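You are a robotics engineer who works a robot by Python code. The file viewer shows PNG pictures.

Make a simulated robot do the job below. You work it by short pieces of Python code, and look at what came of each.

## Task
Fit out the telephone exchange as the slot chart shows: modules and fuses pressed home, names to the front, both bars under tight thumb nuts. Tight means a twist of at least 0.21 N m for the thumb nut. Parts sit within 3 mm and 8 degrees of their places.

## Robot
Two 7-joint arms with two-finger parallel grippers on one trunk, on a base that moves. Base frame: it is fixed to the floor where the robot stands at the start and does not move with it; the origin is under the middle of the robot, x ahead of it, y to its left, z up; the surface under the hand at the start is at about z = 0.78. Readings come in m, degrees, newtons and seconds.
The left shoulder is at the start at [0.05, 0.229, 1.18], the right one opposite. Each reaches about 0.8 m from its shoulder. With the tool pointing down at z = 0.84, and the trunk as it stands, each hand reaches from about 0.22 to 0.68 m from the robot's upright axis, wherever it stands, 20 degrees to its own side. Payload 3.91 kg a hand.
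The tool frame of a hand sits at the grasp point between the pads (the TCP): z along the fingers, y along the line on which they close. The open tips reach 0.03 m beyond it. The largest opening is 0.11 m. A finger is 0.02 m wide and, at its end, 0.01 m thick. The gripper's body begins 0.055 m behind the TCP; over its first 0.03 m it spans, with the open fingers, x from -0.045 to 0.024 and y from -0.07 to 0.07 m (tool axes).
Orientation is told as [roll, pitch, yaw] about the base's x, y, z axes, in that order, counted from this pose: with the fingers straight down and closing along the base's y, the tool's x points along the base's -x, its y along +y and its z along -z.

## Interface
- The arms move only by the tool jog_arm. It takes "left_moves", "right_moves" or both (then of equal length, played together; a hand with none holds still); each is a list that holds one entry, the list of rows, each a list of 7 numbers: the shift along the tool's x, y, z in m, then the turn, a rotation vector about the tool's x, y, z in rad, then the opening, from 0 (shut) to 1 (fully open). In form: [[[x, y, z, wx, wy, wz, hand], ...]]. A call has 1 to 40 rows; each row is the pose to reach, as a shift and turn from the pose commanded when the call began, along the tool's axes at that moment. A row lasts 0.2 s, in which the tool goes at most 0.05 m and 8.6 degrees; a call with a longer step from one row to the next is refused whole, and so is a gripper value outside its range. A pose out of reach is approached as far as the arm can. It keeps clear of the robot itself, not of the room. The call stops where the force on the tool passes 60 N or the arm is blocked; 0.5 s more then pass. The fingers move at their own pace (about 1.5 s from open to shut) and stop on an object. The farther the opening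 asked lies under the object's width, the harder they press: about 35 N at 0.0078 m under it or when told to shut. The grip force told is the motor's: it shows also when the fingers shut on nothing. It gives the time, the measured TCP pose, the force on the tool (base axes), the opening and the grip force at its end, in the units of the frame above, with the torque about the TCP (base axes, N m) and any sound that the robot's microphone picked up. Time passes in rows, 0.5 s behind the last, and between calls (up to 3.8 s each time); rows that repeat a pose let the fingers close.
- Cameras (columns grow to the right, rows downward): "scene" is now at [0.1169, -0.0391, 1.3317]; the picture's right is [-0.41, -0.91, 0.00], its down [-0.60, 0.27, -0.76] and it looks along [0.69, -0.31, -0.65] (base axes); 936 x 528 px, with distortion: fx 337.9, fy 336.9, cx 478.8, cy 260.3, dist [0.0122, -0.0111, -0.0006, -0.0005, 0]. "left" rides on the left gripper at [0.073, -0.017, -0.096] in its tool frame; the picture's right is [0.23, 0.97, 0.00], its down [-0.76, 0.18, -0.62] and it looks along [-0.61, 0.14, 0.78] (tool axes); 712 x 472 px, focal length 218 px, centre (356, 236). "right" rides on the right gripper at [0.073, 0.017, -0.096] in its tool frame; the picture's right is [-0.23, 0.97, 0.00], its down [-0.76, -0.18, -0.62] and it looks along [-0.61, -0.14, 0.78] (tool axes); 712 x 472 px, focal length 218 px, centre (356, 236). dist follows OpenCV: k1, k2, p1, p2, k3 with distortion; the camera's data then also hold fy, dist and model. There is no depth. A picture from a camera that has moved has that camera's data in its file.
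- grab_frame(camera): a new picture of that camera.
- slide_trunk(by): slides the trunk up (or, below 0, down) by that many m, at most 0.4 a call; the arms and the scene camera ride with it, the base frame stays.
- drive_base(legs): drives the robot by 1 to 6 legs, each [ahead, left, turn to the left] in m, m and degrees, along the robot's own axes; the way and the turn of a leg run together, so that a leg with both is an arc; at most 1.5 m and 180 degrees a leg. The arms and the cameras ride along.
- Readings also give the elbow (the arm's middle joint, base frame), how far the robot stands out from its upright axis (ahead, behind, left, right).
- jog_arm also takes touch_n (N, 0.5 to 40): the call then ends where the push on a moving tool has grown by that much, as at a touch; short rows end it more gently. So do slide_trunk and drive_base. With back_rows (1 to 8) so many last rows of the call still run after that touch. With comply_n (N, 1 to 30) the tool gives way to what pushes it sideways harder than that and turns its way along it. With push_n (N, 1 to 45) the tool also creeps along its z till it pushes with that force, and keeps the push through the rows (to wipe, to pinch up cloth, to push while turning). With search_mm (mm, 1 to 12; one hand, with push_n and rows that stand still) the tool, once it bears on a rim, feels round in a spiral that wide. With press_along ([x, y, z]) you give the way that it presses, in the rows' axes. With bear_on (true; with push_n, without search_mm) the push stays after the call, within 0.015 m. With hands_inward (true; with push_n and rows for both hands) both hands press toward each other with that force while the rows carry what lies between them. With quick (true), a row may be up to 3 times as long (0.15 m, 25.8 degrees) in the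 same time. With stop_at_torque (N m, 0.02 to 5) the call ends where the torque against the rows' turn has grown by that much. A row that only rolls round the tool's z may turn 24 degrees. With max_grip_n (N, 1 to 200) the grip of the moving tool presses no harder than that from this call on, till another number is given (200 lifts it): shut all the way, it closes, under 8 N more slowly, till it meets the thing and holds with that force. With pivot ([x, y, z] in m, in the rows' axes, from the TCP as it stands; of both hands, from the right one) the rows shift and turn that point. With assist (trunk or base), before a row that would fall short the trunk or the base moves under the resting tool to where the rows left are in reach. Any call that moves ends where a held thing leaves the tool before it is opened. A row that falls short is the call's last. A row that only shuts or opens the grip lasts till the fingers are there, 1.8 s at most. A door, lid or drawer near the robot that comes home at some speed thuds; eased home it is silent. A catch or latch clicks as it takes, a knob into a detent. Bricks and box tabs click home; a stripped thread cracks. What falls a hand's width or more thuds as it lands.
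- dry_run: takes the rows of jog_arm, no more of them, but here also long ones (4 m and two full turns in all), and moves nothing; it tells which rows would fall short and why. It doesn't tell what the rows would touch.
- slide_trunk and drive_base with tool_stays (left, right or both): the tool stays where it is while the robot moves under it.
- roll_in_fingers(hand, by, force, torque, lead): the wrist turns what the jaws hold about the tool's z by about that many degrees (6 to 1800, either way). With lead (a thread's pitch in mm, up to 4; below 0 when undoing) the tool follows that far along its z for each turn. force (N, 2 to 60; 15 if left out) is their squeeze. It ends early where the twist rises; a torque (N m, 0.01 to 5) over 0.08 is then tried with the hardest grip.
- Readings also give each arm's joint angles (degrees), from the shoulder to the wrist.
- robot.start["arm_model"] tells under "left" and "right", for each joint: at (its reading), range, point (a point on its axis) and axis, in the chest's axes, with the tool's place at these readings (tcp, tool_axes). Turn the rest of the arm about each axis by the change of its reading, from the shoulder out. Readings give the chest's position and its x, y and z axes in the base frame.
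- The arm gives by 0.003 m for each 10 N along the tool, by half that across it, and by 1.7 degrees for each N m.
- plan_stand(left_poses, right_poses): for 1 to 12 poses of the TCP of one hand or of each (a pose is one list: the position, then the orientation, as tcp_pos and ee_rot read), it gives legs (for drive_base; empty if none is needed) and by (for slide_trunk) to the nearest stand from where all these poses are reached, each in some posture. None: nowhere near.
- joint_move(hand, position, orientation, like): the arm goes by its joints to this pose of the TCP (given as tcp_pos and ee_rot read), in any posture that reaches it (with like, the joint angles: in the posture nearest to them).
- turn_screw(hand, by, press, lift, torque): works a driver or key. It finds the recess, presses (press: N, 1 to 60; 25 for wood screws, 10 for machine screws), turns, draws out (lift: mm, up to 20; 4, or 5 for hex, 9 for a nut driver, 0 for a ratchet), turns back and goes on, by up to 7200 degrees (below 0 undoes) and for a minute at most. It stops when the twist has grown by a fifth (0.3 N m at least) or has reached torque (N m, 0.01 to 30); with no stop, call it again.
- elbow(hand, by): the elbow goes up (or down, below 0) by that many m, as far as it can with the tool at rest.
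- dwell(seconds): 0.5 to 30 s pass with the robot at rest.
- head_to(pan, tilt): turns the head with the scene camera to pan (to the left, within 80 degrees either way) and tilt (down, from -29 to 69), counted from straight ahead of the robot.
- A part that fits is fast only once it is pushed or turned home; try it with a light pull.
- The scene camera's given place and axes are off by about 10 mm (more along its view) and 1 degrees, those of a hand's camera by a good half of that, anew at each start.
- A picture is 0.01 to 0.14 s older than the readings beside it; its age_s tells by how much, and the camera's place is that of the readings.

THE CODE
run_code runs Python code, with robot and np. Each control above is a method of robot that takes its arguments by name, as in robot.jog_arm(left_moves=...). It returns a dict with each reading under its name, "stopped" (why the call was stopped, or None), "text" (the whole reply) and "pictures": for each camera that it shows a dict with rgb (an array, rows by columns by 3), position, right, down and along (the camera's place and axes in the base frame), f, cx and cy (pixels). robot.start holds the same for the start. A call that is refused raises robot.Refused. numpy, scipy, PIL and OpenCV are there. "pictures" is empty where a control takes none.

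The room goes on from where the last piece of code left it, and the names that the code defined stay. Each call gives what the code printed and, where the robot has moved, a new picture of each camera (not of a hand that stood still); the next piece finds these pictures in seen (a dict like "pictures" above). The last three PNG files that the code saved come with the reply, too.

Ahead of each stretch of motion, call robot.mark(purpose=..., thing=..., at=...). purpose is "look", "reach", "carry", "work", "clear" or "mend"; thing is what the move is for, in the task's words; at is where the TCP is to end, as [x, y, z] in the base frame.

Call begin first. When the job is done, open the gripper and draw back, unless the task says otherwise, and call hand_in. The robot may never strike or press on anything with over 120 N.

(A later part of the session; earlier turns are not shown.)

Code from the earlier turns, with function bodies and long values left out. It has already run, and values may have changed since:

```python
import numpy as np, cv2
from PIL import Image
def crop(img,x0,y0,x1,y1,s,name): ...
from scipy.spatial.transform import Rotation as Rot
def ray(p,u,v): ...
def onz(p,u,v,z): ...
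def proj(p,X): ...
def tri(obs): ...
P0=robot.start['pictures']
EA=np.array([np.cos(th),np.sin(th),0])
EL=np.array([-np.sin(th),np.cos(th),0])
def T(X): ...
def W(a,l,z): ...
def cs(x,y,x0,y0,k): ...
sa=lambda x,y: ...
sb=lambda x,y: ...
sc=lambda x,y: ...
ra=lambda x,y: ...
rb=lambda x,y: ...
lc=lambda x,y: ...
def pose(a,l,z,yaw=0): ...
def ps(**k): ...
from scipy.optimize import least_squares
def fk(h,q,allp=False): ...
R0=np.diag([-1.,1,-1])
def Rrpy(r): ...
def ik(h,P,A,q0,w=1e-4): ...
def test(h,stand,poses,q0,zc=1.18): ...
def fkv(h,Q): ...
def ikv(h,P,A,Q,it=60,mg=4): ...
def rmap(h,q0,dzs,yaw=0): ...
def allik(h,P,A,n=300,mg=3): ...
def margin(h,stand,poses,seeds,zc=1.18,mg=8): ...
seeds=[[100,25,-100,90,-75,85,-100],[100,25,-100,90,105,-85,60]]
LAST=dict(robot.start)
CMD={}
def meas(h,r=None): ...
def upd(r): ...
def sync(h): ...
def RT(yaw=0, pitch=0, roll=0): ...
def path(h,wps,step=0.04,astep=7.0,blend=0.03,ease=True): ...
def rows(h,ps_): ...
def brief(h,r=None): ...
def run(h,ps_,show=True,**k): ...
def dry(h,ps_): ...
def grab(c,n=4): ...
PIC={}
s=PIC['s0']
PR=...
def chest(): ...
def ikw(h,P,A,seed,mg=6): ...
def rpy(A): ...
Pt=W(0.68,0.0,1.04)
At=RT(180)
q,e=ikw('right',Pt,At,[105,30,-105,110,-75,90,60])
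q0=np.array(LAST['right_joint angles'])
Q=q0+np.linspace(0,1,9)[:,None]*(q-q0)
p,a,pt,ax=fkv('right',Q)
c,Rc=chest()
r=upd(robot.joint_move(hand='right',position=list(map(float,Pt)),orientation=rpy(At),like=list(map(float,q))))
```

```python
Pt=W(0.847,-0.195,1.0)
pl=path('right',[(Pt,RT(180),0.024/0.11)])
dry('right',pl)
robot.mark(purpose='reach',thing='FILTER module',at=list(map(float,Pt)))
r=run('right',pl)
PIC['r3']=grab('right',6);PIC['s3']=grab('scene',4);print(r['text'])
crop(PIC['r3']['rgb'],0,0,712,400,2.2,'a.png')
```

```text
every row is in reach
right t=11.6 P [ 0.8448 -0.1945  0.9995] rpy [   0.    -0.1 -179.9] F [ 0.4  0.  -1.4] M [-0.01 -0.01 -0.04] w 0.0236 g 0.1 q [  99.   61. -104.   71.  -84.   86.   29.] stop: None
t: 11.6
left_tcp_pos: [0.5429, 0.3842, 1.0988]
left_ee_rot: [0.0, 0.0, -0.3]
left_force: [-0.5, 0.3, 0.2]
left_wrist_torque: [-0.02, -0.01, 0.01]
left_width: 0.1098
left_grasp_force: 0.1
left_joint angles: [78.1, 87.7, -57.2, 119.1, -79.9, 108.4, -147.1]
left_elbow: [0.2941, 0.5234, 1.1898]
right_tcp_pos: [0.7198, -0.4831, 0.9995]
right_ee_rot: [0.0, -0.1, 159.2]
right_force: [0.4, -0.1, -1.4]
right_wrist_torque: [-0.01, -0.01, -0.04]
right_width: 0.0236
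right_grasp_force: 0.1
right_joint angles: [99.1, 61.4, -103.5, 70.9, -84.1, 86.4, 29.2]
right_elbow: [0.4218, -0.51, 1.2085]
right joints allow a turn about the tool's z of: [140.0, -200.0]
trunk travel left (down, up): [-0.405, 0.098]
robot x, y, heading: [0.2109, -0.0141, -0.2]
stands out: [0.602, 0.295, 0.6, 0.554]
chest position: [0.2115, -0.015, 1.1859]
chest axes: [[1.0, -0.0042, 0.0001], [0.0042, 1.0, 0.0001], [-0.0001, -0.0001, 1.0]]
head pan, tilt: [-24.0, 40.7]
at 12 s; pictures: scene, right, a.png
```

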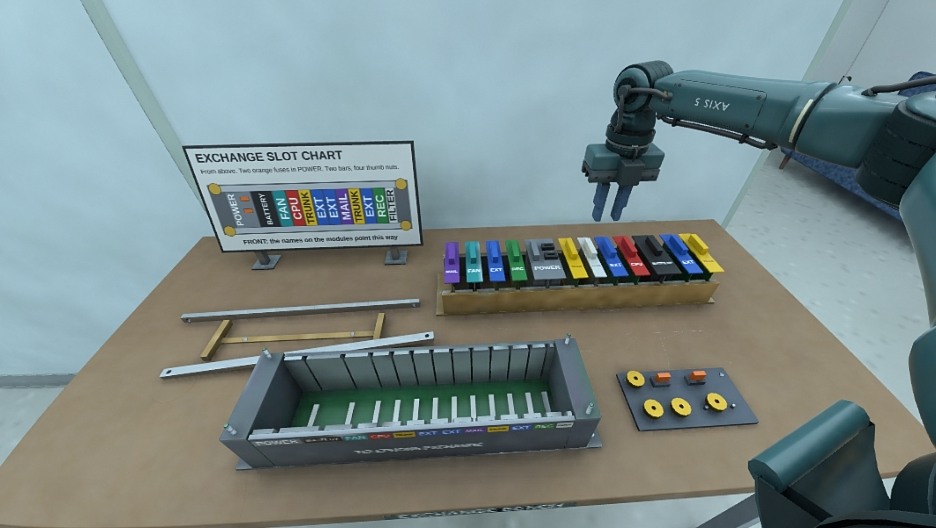

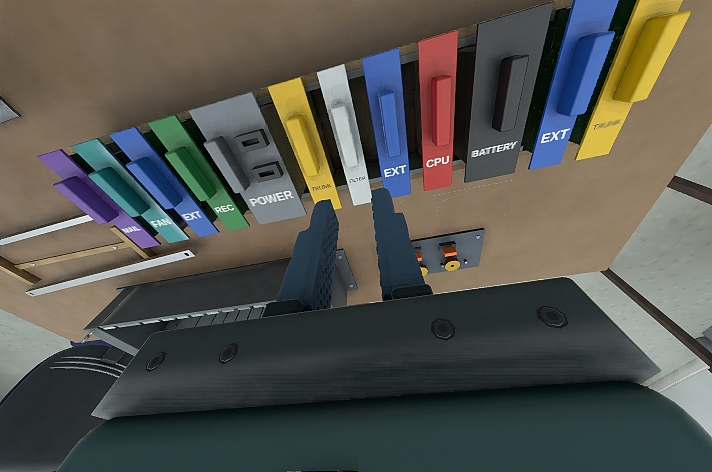

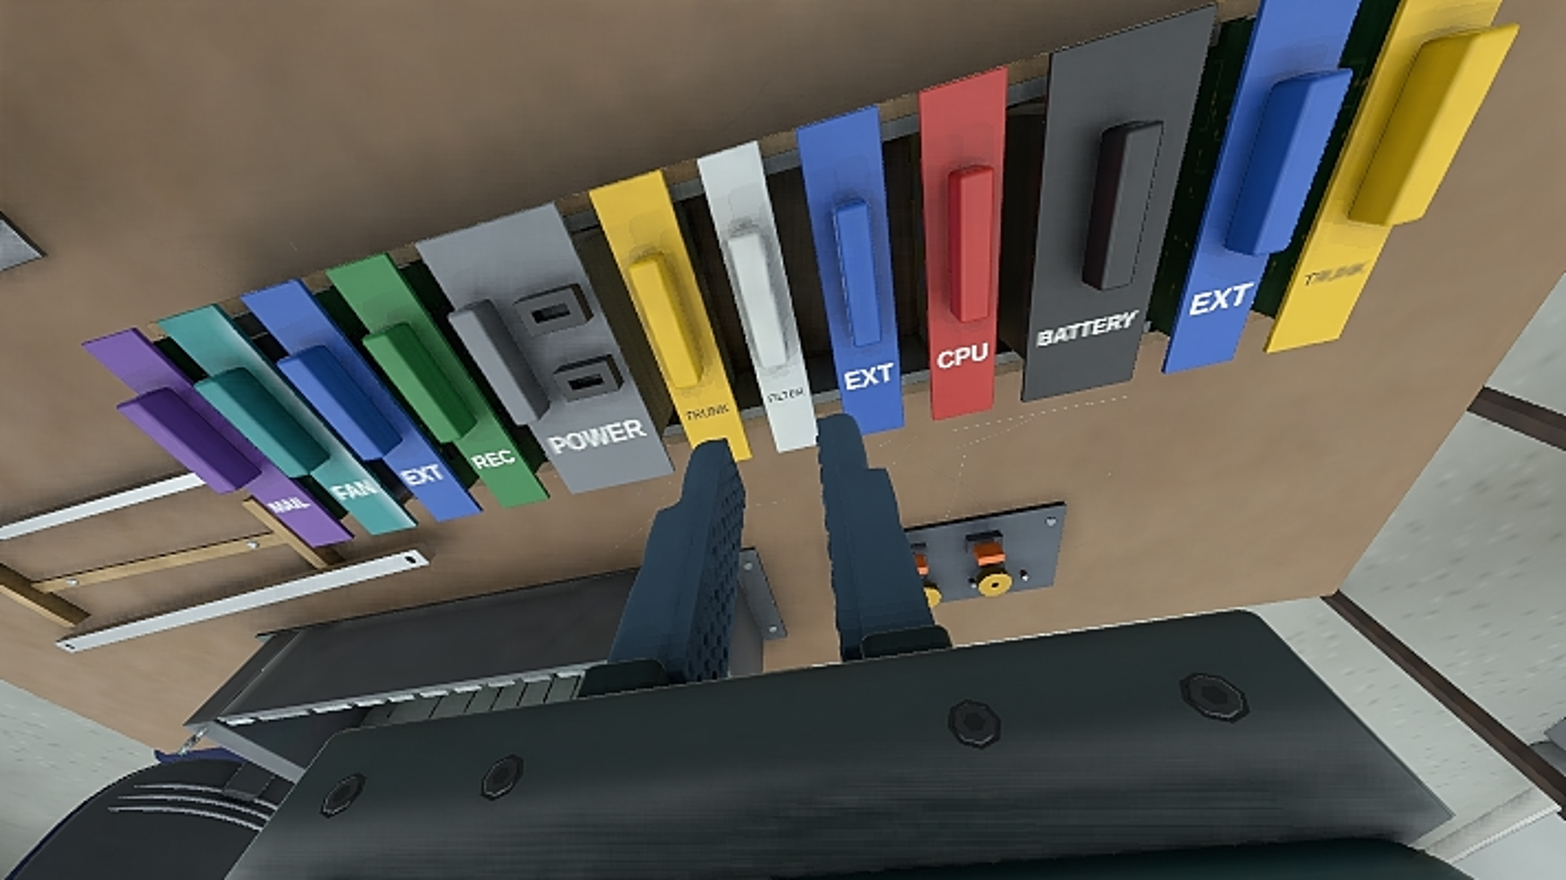

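```python
PIC['r0']=dict(P0['right']);PIC['r0']['reading']=dict(robot.start);PIC['r0']['cam']='right'
from PIL import ImageDraw
def zoom(key,x0,y0,x1,y1,k,name,pts=None,lines=None,grid=True,gain=1.0):
    img=PIC[key]['rgb'] if isinstance(key,str) else key['rgb']
    img=np.clip(img.astype(float)*gain,0,255).astype(np.uint8)
    im=Image.fromarray(img).crop((x0,y0,x1,y1)).resize((int((x1-x0)*k),int((y1-y0)*k)),Image.BICUBIC);d=ImageDraw.Draw(im)
    f=lambda u,v:((u+0.5-x0)*k,(v+0.5-y0)*k)
    if grid:
        st=10 if k>=5 else 20
        for u in range((x0//st+1)*st,x1,st):d.line([f(u,y0-.5),(f(u,0)[0],8)],fill='red');d.text((f(u,0)[0]+2,8),str(u),fill='red')
        for v in range((y0//st+1)*st,y1,st):d.line([f(x0-.5,v),(8,f(0,v)[1])],fill='red');d.text((10,f(0,v)[1]-5),str(v),fill='red')
    for u,v in (pts if pts is not None else []):
        x,y=f(u,v);d.line([x-5,y,x+5,y],fill='magenta');d.line([x,y-5,x,y+5],fill='magenta')
    for ln in (lines or []):
        d.line([f(*q) for q in ln],fill='magenta')
    im.save(name)
q22=lambda x,y:(x/2.2-0.5,y/2.2-0.5)
OB={}
def add(key,d,f=q22):
    for n,uv in d.items():OB.setdefault(n,{})[key]=np.array(f(*uv),float)
add('r1',dict(b_h1R=(1040,374),b_h1L=(1463,385),w_rs1=(1150,409),w_rs2=(1321,432),b_nA=(671,192),b_nB=(660,106),b_nC=(597,95),b_nD=(511,90),w_ts1=(472,167),w_rsF=(807,79),w_rsB=(790,224),c_topFR=(843,29),c_topBR=(808,273),
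  c_t2FR=(393,400),c_t2FL=(429,403),c_e3FR=(444,405),c_e3FL=(480,408),c_cpFR=(570,419),c_cpFL=(604,421),c_e2FR=(619,425),c_e2FL=(653,427),c_fiFR=(668,430),c_fiFL=(694,432),c_t1FR=(708,435),c_t1FL=(741,437),c_reFR=(836,450),c_reFL=(867,452),
  c_fiBR=(671,537),c_fiBL=(692,538),c_t1BR=(706,540),c_t1BL=(733,541),c_e2BR=(630,533),c_e2BL=(657,534),c_reBR=(815,549),c_reBL=(842,551),c_maBR=(932,560),c_maBL=(958,562),c_faBR=(893,556),c_faBL=(919,558),c_trBR=(463,186),c_trFR=(426,18)))
add('r2',dict(b_h1R=(537,266),b_h1L=(76,452),w_rs1=(320,266),w_rs2=(82,339),b_nA=(1122,293),b_nB=(1119,367),b_nC=(1187,353),b_nD=(1287,325),w_ts1=(1391,215),c_topFR=(983,518),c_topBR=(989,333),c_topBL=(228,505),c_maFL=(456,94),c_maFR=(518,73),c_faFL=(552,60),c_faFR=(622,37),c_trBR=(1421,183),c_trFR=(1345,344)))
add('r3',dict(b_h1R=(411,559),b_h1L=(71,646),w_rs1=(253,545),w_rs2=(72,581),b_nD=(994,584),w_ts1=(1051,521),w_rsF=(771,629),w_rsB=(748,565),c_topBL=(185,724),
  c_t2FR=(1338,342),c_t2FL=(1266,352),c_e3FR=(1233,361),c_e3FL=(1165,373),c_cpFR=(993,409),c_cpFL=(932,420),c_e2FR=(904,427),c_fiFL=(779,453),c_t1FR=(751,458),c_reFR=(549,499),c_reFL=(505,508),c_maFR=(353,540),c_faFR=(416,526),c_faFL=(373,534),
  c_fiBR=(757,141),c_fiBL=(697,159),c_t1BR=(661,170),c_t1BL=(589,190),c_e2BR=(878,106),c_e2BL=(797,128),c_reBR=(385,253),c_reBL=(326,270),c_maBR=(135,328),c_maBL=(81,343),c_faBR=(215,304),c_faBL=(159,321),c_trBR=(1067,503)))
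f0=lambda x,y:cs(x,y,230,130,6);f1=lambda x,y:cs(x,y,420,130,6)
add('r0',dict(b_nA=(611,390),b_nB=(600,263),b_nC=(478,247),b_nD=(308,238),w_ts1=(205,338),w_rsF=(891,210),w_rsB=(848,426),c_topFR=(968,282),c_maFL=(1285,890),c_faFL=(1195,884),c_reFL=(1003,867),c_t1FL=(739,842),c_t1FR=(674,838),c_cpFR=(388,814),c_cpFL=(458,816),c_trFR=(150,118)),f0)
add('r0',dict(b_h1R=(231,688),b_h1L=(1143,696)),f1)
def refine(key,n,uv):
    g=PIC[key]['rgb'].astype(np.float32)
    if n[0] in 'bw':
        G=g.mean(2)*(-1 if n[0]=='b' else 1);uv=np.array(uv,float)
        for _ in range(4):
            P_=cv2.getRectSubPix(G,(9,9),tuple(map(float,uv)));yy,xx=np.mgrid[-4:5,-4:5];rr=np.hypot(xx,yy)
            w=np.clip(P_-(P_[rr<1.5].max()+np.median(P_[(rr>3)&(rr<4.6)]))/2,0,None)*(rr<3.6)
            if w.sum()<=0:break
            uv=uv+[(w*xx).sum()/w.sum(),(w*yy).sum()/w.sum()]
        return uv
    return np.array(uv)
for n in OB:
    for k in OB[n]:OB[n][k]=refine(k,n,OB[n][k])
def camtool(p,h):
    P,A=meas(h,p['reading']);C=np.array([p['right'],p['down'],p['along']]).T
    return A.T@(p['position']-P),A.T@C
for k in('r0','r1','r2','r3'):
    t_,C=camtool(PIC[k],'right');print(k,t_,Rot.from_matrix(C).as_rotvec(degrees=True))
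for n,o in OB.items():
    if len(o)>1:
        X,e=tri([(PIC[k],*uv) for k,uv in o.items()]);print(n,T(X),np.round(np.array(e)*1000,1),list(o))
```

```text
r0 [ 0.0733  0.0158 -0.0955] [-27.3405 -34.5925  98.6706]
r1 [ 0.0744  0.0183 -0.0969] [-27.253  -34.7774  98.682 ]
r2 [ 0.0726  0.0172 -0.0959] [-27.5447 -34.5056  98.7644]
r3 [ 0.0737  0.0172 -0.0969] [-27.3728 -34.5901  98.7428]
b_h1R [0.7214 0.1477 0.7991] [1.3 3.4 8.2 8.5] ['r1', 'r2', 'r3', 'r0']
b_h1L [0.6847 0.6099 0.7768] [1.9 4.  6.2 9.6] ['r1', 'r2', 'r3', 'r0']
w_rs1 [0.7537 0.2933 0.7858] [4.3 2.2 3.3] ['r1', 'r2', 'r3']
w_rs2 [0.7527 0.4992 0.7837] [5.2 2.7 3.8] ['r1', 'r2', 'r3']
b_nA [ 0.6207 -0.2167  0.7975] [2.8 1.5 1.5] ['r1', 'r2', 'r0']
b_nB [ 0.5687 -0.2243  0.7987] [3.  1.5 1.9] ['r1', 'r2', 'r0']
b_nC [ 0.5689 -0.2691  0.799 ] [3.1 1.6 1.9] ['r1', 'r2', 'r0']
b_nD [ 0.5736 -0.3278  0.8003] [3.  2.8 4.3 2.2] ['r1', 'r2', 'r3', 'r0']
w_ts1 [ 0.6251 -0.3748  0.7873] [3.1 3.1 4.  1.9] ['r1', 'r2', 'r3', 'r0']
w_rsF [ 0.5399 -0.1168  0.7856] [3.  4.2 3.3] ['r1', 'r3', 'r0']
w_rsB [ 0.6312 -0.1164  0.7854] [2.7 4.5 3.3] ['r1', 'r3', 'r0']
c_topFR [ 0.5233 -0.1048  0.8814] [2.8 1.7 3.1] ['r1', 'r2', 'r0']
c_topBR [ 0.6472 -0.1042  0.8755] [1.1 1.1] ['r1', 'r2']
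c_t2FR [ 0.7906 -0.4411  0.8752] [0.7 0.7] ['r1', 'r3']
c_t2FL [ 0.7912 -0.4135  0.8722] [0.6 0.6] ['r1', 'r3']
c_e3FR [ 0.7906 -0.3996  0.8734] [1.2 1.2] ['r1', 'r3']
c_e3FL [ 0.7906 -0.3707  0.8718] [0.8 0.8] ['r1', 'r3']
c_cpFR [ 0.7908 -0.2919  0.8747] [1.8 3.  1.7] ['r1', 'r3', 'r0']
c_cpFL [ 0.7903 -0.2628  0.8726] [2.1 3.4 1.9] ['r1', 'r3', 'r0']
c_e2FR [ 0.7906 -0.248   0.8741] [3. 3.] ['r1', 'r3']
c_fiFL [ 0.7899 -0.1817  0.8736] [2.9 2.9] ['r1', 'r3']
c_t1FR [ 0.791  -0.1693  0.875 ] [2.7 5.5 2.9] ['r1', 'r3', 'r0']
c_t1FL [ 0.788  -0.1431  0.8757] [1.2 1.2] ['r1', 'r0']
c_reFR [ 0.7918 -0.0503  0.8766] [4.2 4.2] ['r1', 'r3']
c_reFL [ 0.7912 -0.0233  0.875 ] [2.7 5.9 3.9] ['r1', 'r3', 'r0']
c_fiBR [ 0.9188 -0.2044  0.874 ] [3. 3.] ['r1', 'r3']
c_fiBL [ 0.9185 -0.1818  0.8734] [3.5 3.5] ['r1', 'r3']
c_t1BR [ 0.9185 -0.1673  0.8744] [3. 3.] ['r1', 'r3']
c_t1BL [ 0.9185 -0.1382  0.8726] [3.6 3.6] ['r1', 'r3']
c_e2BR [ 0.9189 -0.248   0.873 ] [2.5 2.5] ['r1', 'r3']
c_e2BL [ 0.9192 -0.2196  0.8707] [3.1 3.1] ['r1', 'r3']
c_reBR [ 0.9174 -0.049   0.8754] [4.1 4.1] ['r1', 'r3']
c_reBL [ 0.9176 -0.0192  0.874 ] [3.8 3.8] ['r1', 'r3']
c_maBR [0.9173 0.0821 0.8746] [3.4 3.4] ['r1', 'r3']
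c_maBL [0.9174 0.1125 0.8743] [3.9 3.9] ['r1', 'r3']
c_faBR [0.9173 0.0378 0.8745] [3.6 3.6] ['r1', 'r3']
c_faBL [0.9169 0.0675 0.8748] [4.1 4.1] ['r1', 'r3']
c_trBR [ 0.6396 -0.3866  0.7827] [3.1 3.6 3.6] ['r1', 'r2', 'r3']
c_trFR [ 0.5428 -0.3861  0.786 ] [3.1 2.4 1. ] ['r1', 'r2', 'r0']
c_topBL [0.6516 0.3771 0.8845] [0.1 0.1] ['r2', 'r3']
c_maFL [0.7971 0.1104 0.8661] [2.7 2.7] ['r2', 'r0']
c_maFR [0.7943 0.0787 0.8819] [0.5 0.5] ['r2', 'r3']
c_faFL [0.7939 0.065  0.8755] [1.4 4.5 5.4] ['r2', 'r3', 'r0']
c_faFR [0.7946 0.0354 0.8814] [0.7 0.7] ['r2', 'r3']
at 12 s; pictures: none, as the robot has not moved
```

```python
CAL={'right':np.zeros(6),'left':np.zeros(6),'scene':np.zeros(6)}
def cor(p,c=None):
    c=CAL[p['cam']] if c is None else c
    C=np.array([p['right'],p['down'],p['along']]).T;U,_,Vt=np.linalg.svd(C);C=U@Vt
    C2=C@Rot.from_rotvec(c[:3]).as_matrix();q=dict(p)
    q.update(position=np.array(p['position'])+C@c[3:6],right=C2[:,0],down=C2[:,1],along=C2[:,2]);return q
def ba(names,cams=('right',)):
    names=[n for n in names if len(OB[n])>1]
    X0=np.array([tri([(cor(PIC[k]),*uv) for k,uv in OB[n].items()])[0] for n in names])
    keys=sorted({k for n in names for k in OB[n]})
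    idx={k:[i for i,n in enumerate(names) if k in OB[n]] for k in keys};uv={k:np.array([OB[names[i]][k] for i in idx[k]]) for k in keys}
    nc=6*len(cams)
    def f(x):
        cal={c:x[6*i:6*i+6] for i,c in enumerate(cams)};X=x[nc:].reshape(-1,3)
        return np.concatenate([(proj(cor(PIC[k],cal[PIC[k]['cam']]),X[idx[k]])-uv[k]).ravel() for k in keys]+[np.r_[cal[c][:3]/0.02,cal[c][3:]/0.01]*0.4 for c in cams])
    s=least_squares(f,np.r_[np.concatenate([CAL[c] for c in cams]),X0.ravel()],loss='soft_l1',f_scale=0.5,x_scale=0.001)
    cov=np.linalg.inv(s.jac.T@s.jac)*0.4**2
    for i,c in enumerate(cams):
        CAL[c]=s.x[6*i:6*i+6];sd=np.sqrt(np.diag(cov))[6*i:6*i+6];print(c,np.degrees(CAL[c][:3]),CAL[c][3:]*1000,'sd',np.degrees(sd[:3]),sd[3:]*1000)
    print('rms',np.sqrt(np.mean(s.fun**2)))
    return dict(zip(names,s.x[nc:].reshape(-1,3)))
PT=ba(list(OB))
for n,X in PT.items():print(n,T(X),[ (k,np.round(proj(cor(PIC[k]),X)[0]-uv,1).tolist()) for k,uv in OB[n].items()])
```

```text
right [-0.4273  0.378  -0.3536] [0.3088 0.2785 2.9233] sd [0.0845 0.0451 0.0421] [0.3448 6.3799 7.9937]
rms 0.4245539870991641
b_h1R [0.7199 0.1406 0.8129] [('r1', [-0.0, -0.2]), ('r2', [-0.0, 0.3]), ('r3', [0.0, -0.4]), ('r0', [-0.0, 4.2])]
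b_h1L [0.6781 0.5957 0.7868] [('r1', [-0.2, -0.7]), ('r2', [-0.4, -1.3]), ('r3', [1.3, 0.3]), ('r0', [2.1, 2.1])]
w_rs1 [0.7484 0.2854 0.7931] [('r1', [-0.2, -0.2]), ('r2', [-0.0, 0.1]), ('r3', [-0.1, -0.0])]
w_rs2 [0.7458 0.4871 0.7913] [('r1', [-0.2, 0.2]), ('r2', [-0.3, 0.4]), ('r3', [0.3, -0.2])]
b_nA [ 0.623  -0.2123  0.8056] [('r1', [-0.0, 0.1]), ('r2', [0.1, -0.0]), ('r0', [0.2, -0.1])]
b_nB [ 0.572  -0.2204  0.806 ] [('r1', [0.4, 0.1]), ('r2', [0.4, -0.0]), ('r0', [0.1, -0.4])]
b_nC [ 0.5725 -0.2644  0.8059] [('r1', [0.2, 0.1]), ('r2', [0.3, 0.0]), ('r0', [0.1, -0.5])]
b_nD [ 0.5778 -0.3239  0.8062] [('r1', [-0.1, 0.1]), ('r2', [0.1, 0.1]), ('r3', [-0.0, -0.1]), ('r0', [0.2, -0.1])]
w_ts1 [ 0.6289 -0.3695  0.7934] [('r1', [-0.0, 0.1]), ('r2', [0.1, 0.1]), ('r3', [0.0, -0.1]), ('r0', [0.2, -0.2])]
w_rsF [ 0.5431 -0.1173  0.7921] [('r1', [-0.4, 0.1]), ('r3', [-0.2, 0.1]), ('r0', [0.2, -0.2])]
w_rsB [ 0.6331 -0.1161  0.792 ] [('r1', [-0.3, 0.0]), ('r3', [-0.1, 0.0]), ('r0', [0.2, -0.1])]
c_topFR [ 0.5261 -0.1036  0.8866] [('r1', [-0.0, 0.2]), ('r2', [0.4, -0.0]), ('r0', [1.1, -0.4])]
c_topBR [ 0.6489 -0.102   0.8849] [('r1', [-0.1, 0.0]), ('r2', [-0.0, 0.0])]
c_t2FR [ 0.7939 -0.4323  0.8822] [('r1', [-0.1, 0.1]), ('r3', [-0.1, -0.0])]
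c_t2FL [ 0.7944 -0.4056  0.8796] [('r1', [-0.4, 0.2]), ('r3', [-0.2, -0.0])]
c_e3FR [ 0.7935 -0.392   0.8805] [('r1', [-0.0, 0.0]), ('r3', [-0.0, -0.0])]
c_e3FL [ 0.7934 -0.3642  0.8791] [('r1', [-0.6, 0.1]), ('r3', [-0.2, -0.0])]
c_cpFR [ 0.7926 -0.2873  0.8803] [('r1', [0.1, 0.1]), ('r3', [-0.0, 0.0]), ('r0', [-0.2, -0.1])]
c_cpFL [ 0.7918 -0.2588  0.8781] [('r1', [0.1, 0.2]), ('r3', [-0.0, 0.0]), ('r0', [-0.2, -0.2])]
c_e2FR [ 0.7922 -0.2449  0.8804] [('r1', [0.4, 0.0]), ('r3', [0.2, 0.0])]
c_fiFL [ 0.7907 -0.1806  0.8794] [('r1', [-0.2, -0.1]), ('r3', [-0.1, -0.0])]
c_t1FR [ 0.7913 -0.1665  0.8803] [('r1', [0.6, -0.0]), ('r3', [0.4, -0.0]), ('r0', [0.2, 0.3])]
c_t1FL [ 0.7905 -0.1388  0.8787] [('r1', [-0.2, 0.0]), ('r0', [0.2, -0.0])]
c_reFR [ 0.7907 -0.051   0.8813] [('r1', [0.3, 0.2]), ('r3', [0.2, -0.0])]
c_reFL [ 0.7896 -0.0226  0.8798] [('r1', [0.1, 0.1]), ('r3', [0.3, -0.1]), ('r0', [0.4, 0.2])]
c_fiBR [ 0.9158 -0.2017  0.8823] [('r1', [-0.2, -0.1]), ('r3', [-0.1, 0.0])]
c_fiBL [ 0.9156 -0.1796  0.881 ] [('r1', [-0.0, -0.0]), ('r3', [-0.0, 0.0])]
c_t1BR [ 0.9154 -0.166   0.8816] [('r1', [-0.5, -0.2]), ('r3', [-0.1, 0.0])]
c_t1BL [ 0.9155 -0.1371  0.8788] [('r1', [-0.2, -0.1]), ('r3', [-0.1, 0.0])]
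c_e2BR [ 0.9159 -0.2434  0.8827] [('r1', [-0.2, -0.0]), ('r3', [-0.1, -0.0])]
c_e2BL [ 0.9162 -0.216   0.8797] [('r1', [0.0, 0.0]), ('r3', [0.0, 0.0])]
c_reBR [ 0.9141 -0.0489  0.8796] [('r1', [-0.1, -0.1]), ('r3', [-0.0, 0.0])]
c_reBL [ 0.914  -0.0195  0.8777] [('r1', [-0.2, -0.3]), ('r3', [-0.1, 0.0])]
c_maBR [0.9127 0.0812 0.8773] [('r1', [-0.2, -0.7]), ('r3', [-0.1, 0.0])]
c_maBL [0.9127 0.1113 0.8774] [('r1', [-0.1, -0.3]), ('r3', [-0.1, 0.0])]
c_faBR [0.9131 0.0371 0.8777] [('r1', [-0.2, -0.5]), ('r3', [-0.1, 0.0])]
c_faBL [0.9127 0.0667 0.8782] [('r1', [-0.1, -0.1]), ('r3', [-0.0, 0.0])]
c_trBR [ 0.6434 -0.3813  0.7893] [('r1', [0.3, -0.0]), ('r2', [0.1, 0.1]), ('r3', [0.1, -0.1])]
c_trFR [ 0.5484 -0.3792  0.7936] [('r1', [-0.7, 0.1]), ('r2', [-0.6, 0.1]), ('r0', [-0.1, 0.4])]
c_topBL [0.645  0.3718 0.8861] [('r2', [0.3, 0.1]), ('r3', [-0.6, -0.1])]
c_maFL [0.7894 0.1076 0.8764] [('r2', [0.1, -0.1]), ('r0', [0.6, 0.1])]
c_maFR [0.7887 0.0782 0.8812] [('r2', [0.2, 0.1]), ('r3', [-0.4, -0.1])]
c_faFL [0.7894 0.0641 0.88  ] [('r2', [0.1, 0.0]), ('r3', [0.1, -0.1]), ('r0', [0.4, 0.6])]
c_faFR [0.7894 0.0352 0.8803] [('r2', [0.1, 0.0]), ('r3', [-0.1, -0.0])]
at 12 s; pictures: none, as the robot has not moved
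```

```python
offs=[camtool(PIC[k],'right') for k in('r0','r1','r2','r3')]
NOM={'right':(np.array([0.0733,0.017,-0.0962]),Rot.from_matrix([o[1] for o in offs]).mean().as_matrix())}
print(np.mean([o[0] for o in offs],0),NOM['right'][1].T)
def toolpose(p):
    t_,C0=NOM[p['cam']];C=np.array([p['right'],p['down'],p['along']]).T;A=C@C0.T;U,_,Vt=np.linalg.svd(A);A=U@Vt
    return np.array(p['position'])-A@t_,A
def fing(p,w):
    P,A=toolpose(p);L=[]
    for sg in(1,-1):
        c=[(0.01,sg*w/2,0.03),(-0.01,sg*w/2,0.03),(-0.01,sg*(w/2+.01),0.03),(0.01,sg*(w/2+.01),0.03),(0.01,sg*w/2,0.03),(0.01,sg*w/2,0.0),(-0.01,sg*w/2,0),(-0.01,sg*w/2,0.03)]
        L.append(proj(cor(p),P+np.array(c)@A.T))
    return L
zoom('r3',290,170,420,270,10,'a.png',lines=fing(PIC['r3'],0.0236),gain=1.8)
zoom('r1',200,195,300,275,10,'b.png',lines=fing(PIC['r1'],0.11),gain=1.8)
zoom('r1',430,155,530,235,10,'c.png',lines=fing(PIC['r1'],0.11),gain=1.8)
```

```text
[ 0.0735  0.0171 -0.0963] [[-0.2272  0.9739  0.0012]
 [-0.7613 -0.1768 -0.6238]
 [-0.6073 -0.1426  0.7816]]
at 12 s; pictures: a.png, b.png, c.png
```

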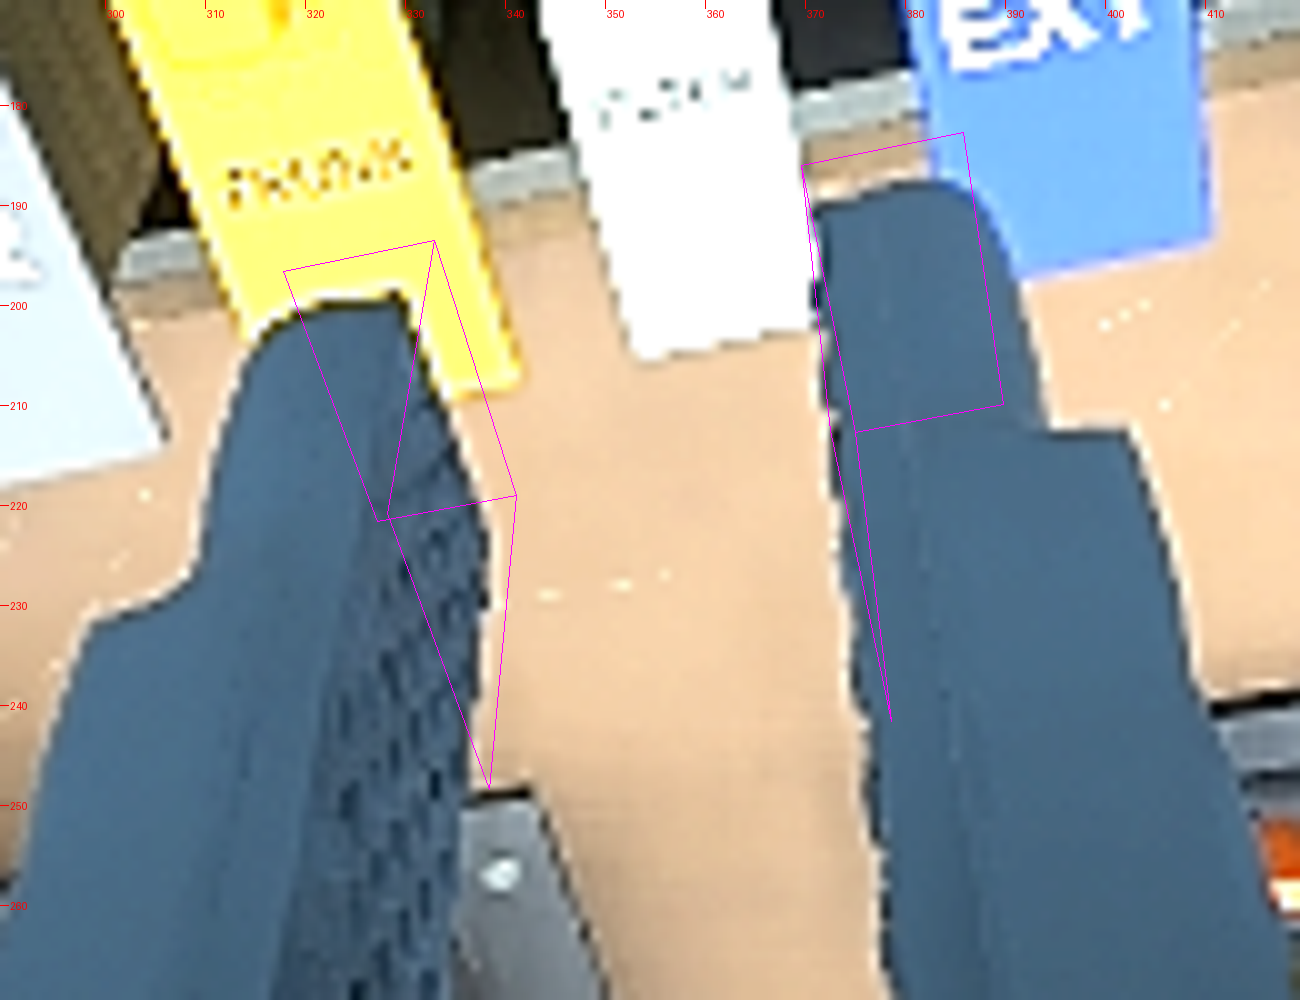

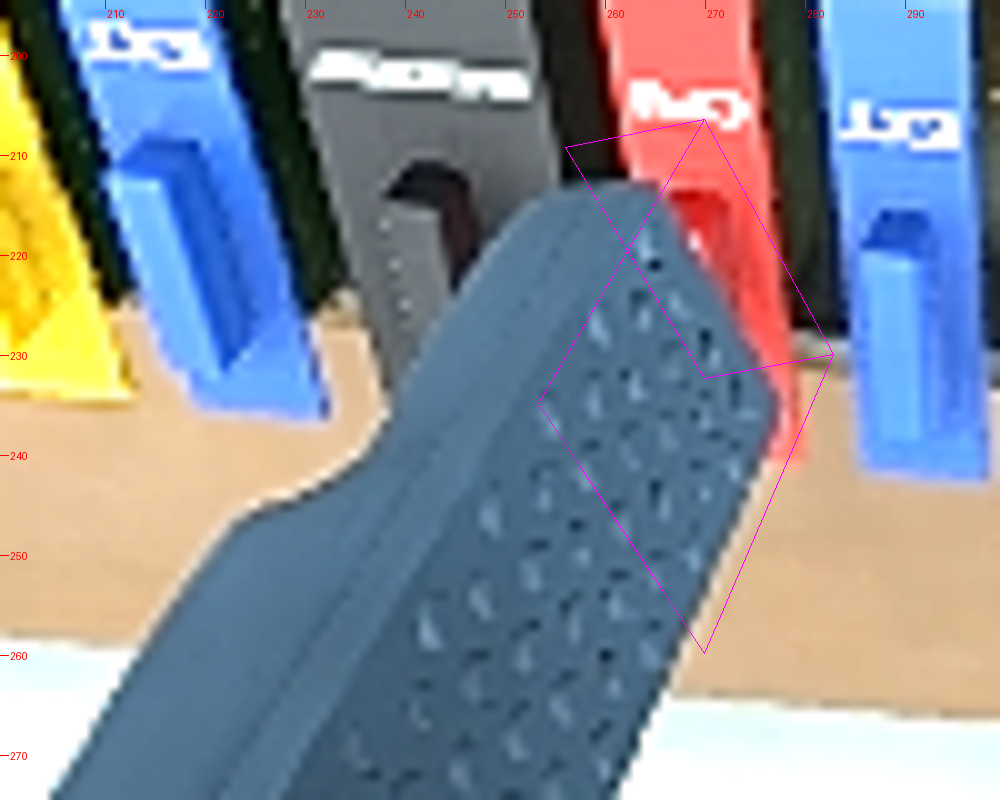

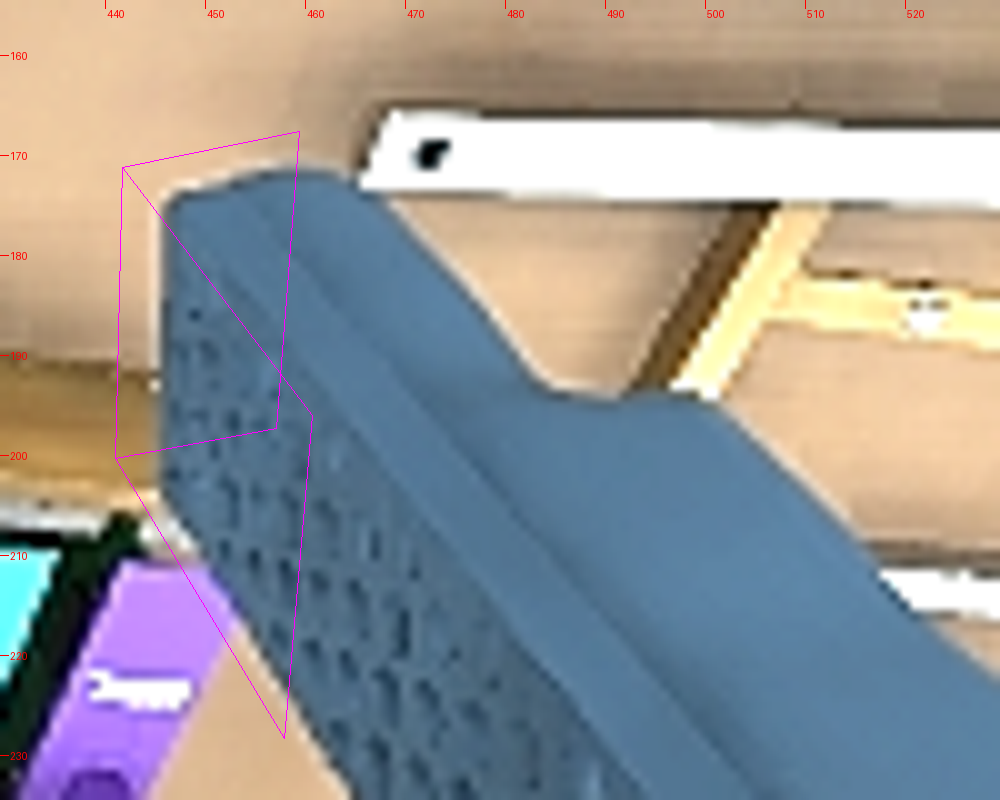

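```python
FO=[(0.0236,1,-1,329.7,198.5),(0.0236,1,1,370.5,190.0),(0.11,1,-1,265,212.7),(0.11,1,1,445.7,174.5),(0.0236,-1,-1,338.3,223.5),(0.11,-1,-1,277.3,234.5),(0.11,-1,1,445.5,203.5)]
Ct=NOM['right'][1]@Rot.from_rotvec(CAL['right'][:3]).as_matrix()
def ff(x):
    p=dict(position=x[:3],right=Ct[:,0],down=Ct[:,1],along=Ct[:,2],f=218.3,cx=356,cy=236)
    return np.concatenate([proj(p,[sx*x[3],sy*(w/2+x[4]),0.03])[0]-[u,v] for w,sx,sy,u,v in FO])
s_=least_squares(ff,[0.073,0.017,-0.09,0.01,0]);print(s_.x,np.round(s_.fun,2))
print('from scene fit',NOM['right'][0]+NOM['right'][1]@CAL['right'][3:])
print('table z from fit: rest screws 0.792, tray 0.789')
```

```text
[ 0.0701  0.0173 -0.0872  0.0095  0.0008] [ 0.15  0.05  0.15  0.33 -0.54 -0.97  0.45  0.61 -0.09 -0.21  0.26 -0.03 -0.43  0.1 ]
from scene fit [ 0.0712  0.0168 -0.0941]
table z from fit: rest screws 0.792, tray 0.789
at 12 s; pictures: none, as the robot has not moved
```

```python
CAL['right'][3:]=NOM['right'][1].T@(np.array([0.0708,0.017,-0.0875])-NOM['right'][0])
def ortho(key,z,a0,a1,l0,l1,res=0.0004,gain=1.0):
    p=cor(PIC[key] if isinstance(key,str) else key)
    aa=np.arange(a1,a0,-res);ll=np.arange(l1,l0,-res);Lg,Ag=np.meshgrid(ll,aa)
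    X=Ag[...,None]*EA+Lg[...,None]*EL+[0,0,z];uv=proj(p,X.reshape(-1,3)).reshape(*Ag.shape,2).astype(np.float32)
    return np.clip(cv2.remap(p['rgb'],uv[...,0],uv[...,1],cv2.INTER_CUBIC)*gain,0,255).astype(np.uint8)
def oview(keys,z,a0,a1,l0,l1,res,name,tick=0.02,marks=(),gain=1.0,axis=0):
    ims=[]
    for k in keys:
        im=Image.fromarray(ortho(k,z,a0,a1,l0,l1,res,gain));d=ImageDraw.Draw(im)
        for l_ in np.arange(np.ceil(l0/tick)*tick,l1,tick):x=(l1-l_)/res;d.line([x,0,x,8],fill='red');d.text((x+2,8),'%d'%round(l_*1000),fill='red')
        for a in np.arange(np.ceil(a0/tick)*tick,a1,tick):y=(a1-a)/res;d.line([0,y,8,y],fill='red');d.text((10,y-5),'%d'%round(a*1000),fill='red')
        for a,l_ in marks:x=(l1-l_)/res;y=(a1-a)/res;d.line([x-6,y,x+6,y],fill='magenta');d.line([x,y-6,x,y+6],fill='magenta')
        ims.append(np.array(im))
    Image.fromarray(np.concatenate(ims,axis)).save(name)
oview(['r1','r2','r0'],0.879,0.51,0.665,-0.12,0.39,0.00035,'a.png')
oview(['r1','r2'],0.791,0.53,0.645,-0.12,0.39,0.00035,'b.png')
oview(['r3','r1'],0.874,0.77,0.935,-0.45,0.13,0.00036,'c.png')
```

```text
at 12 s; pictures: a.png, b.png, c.png
```

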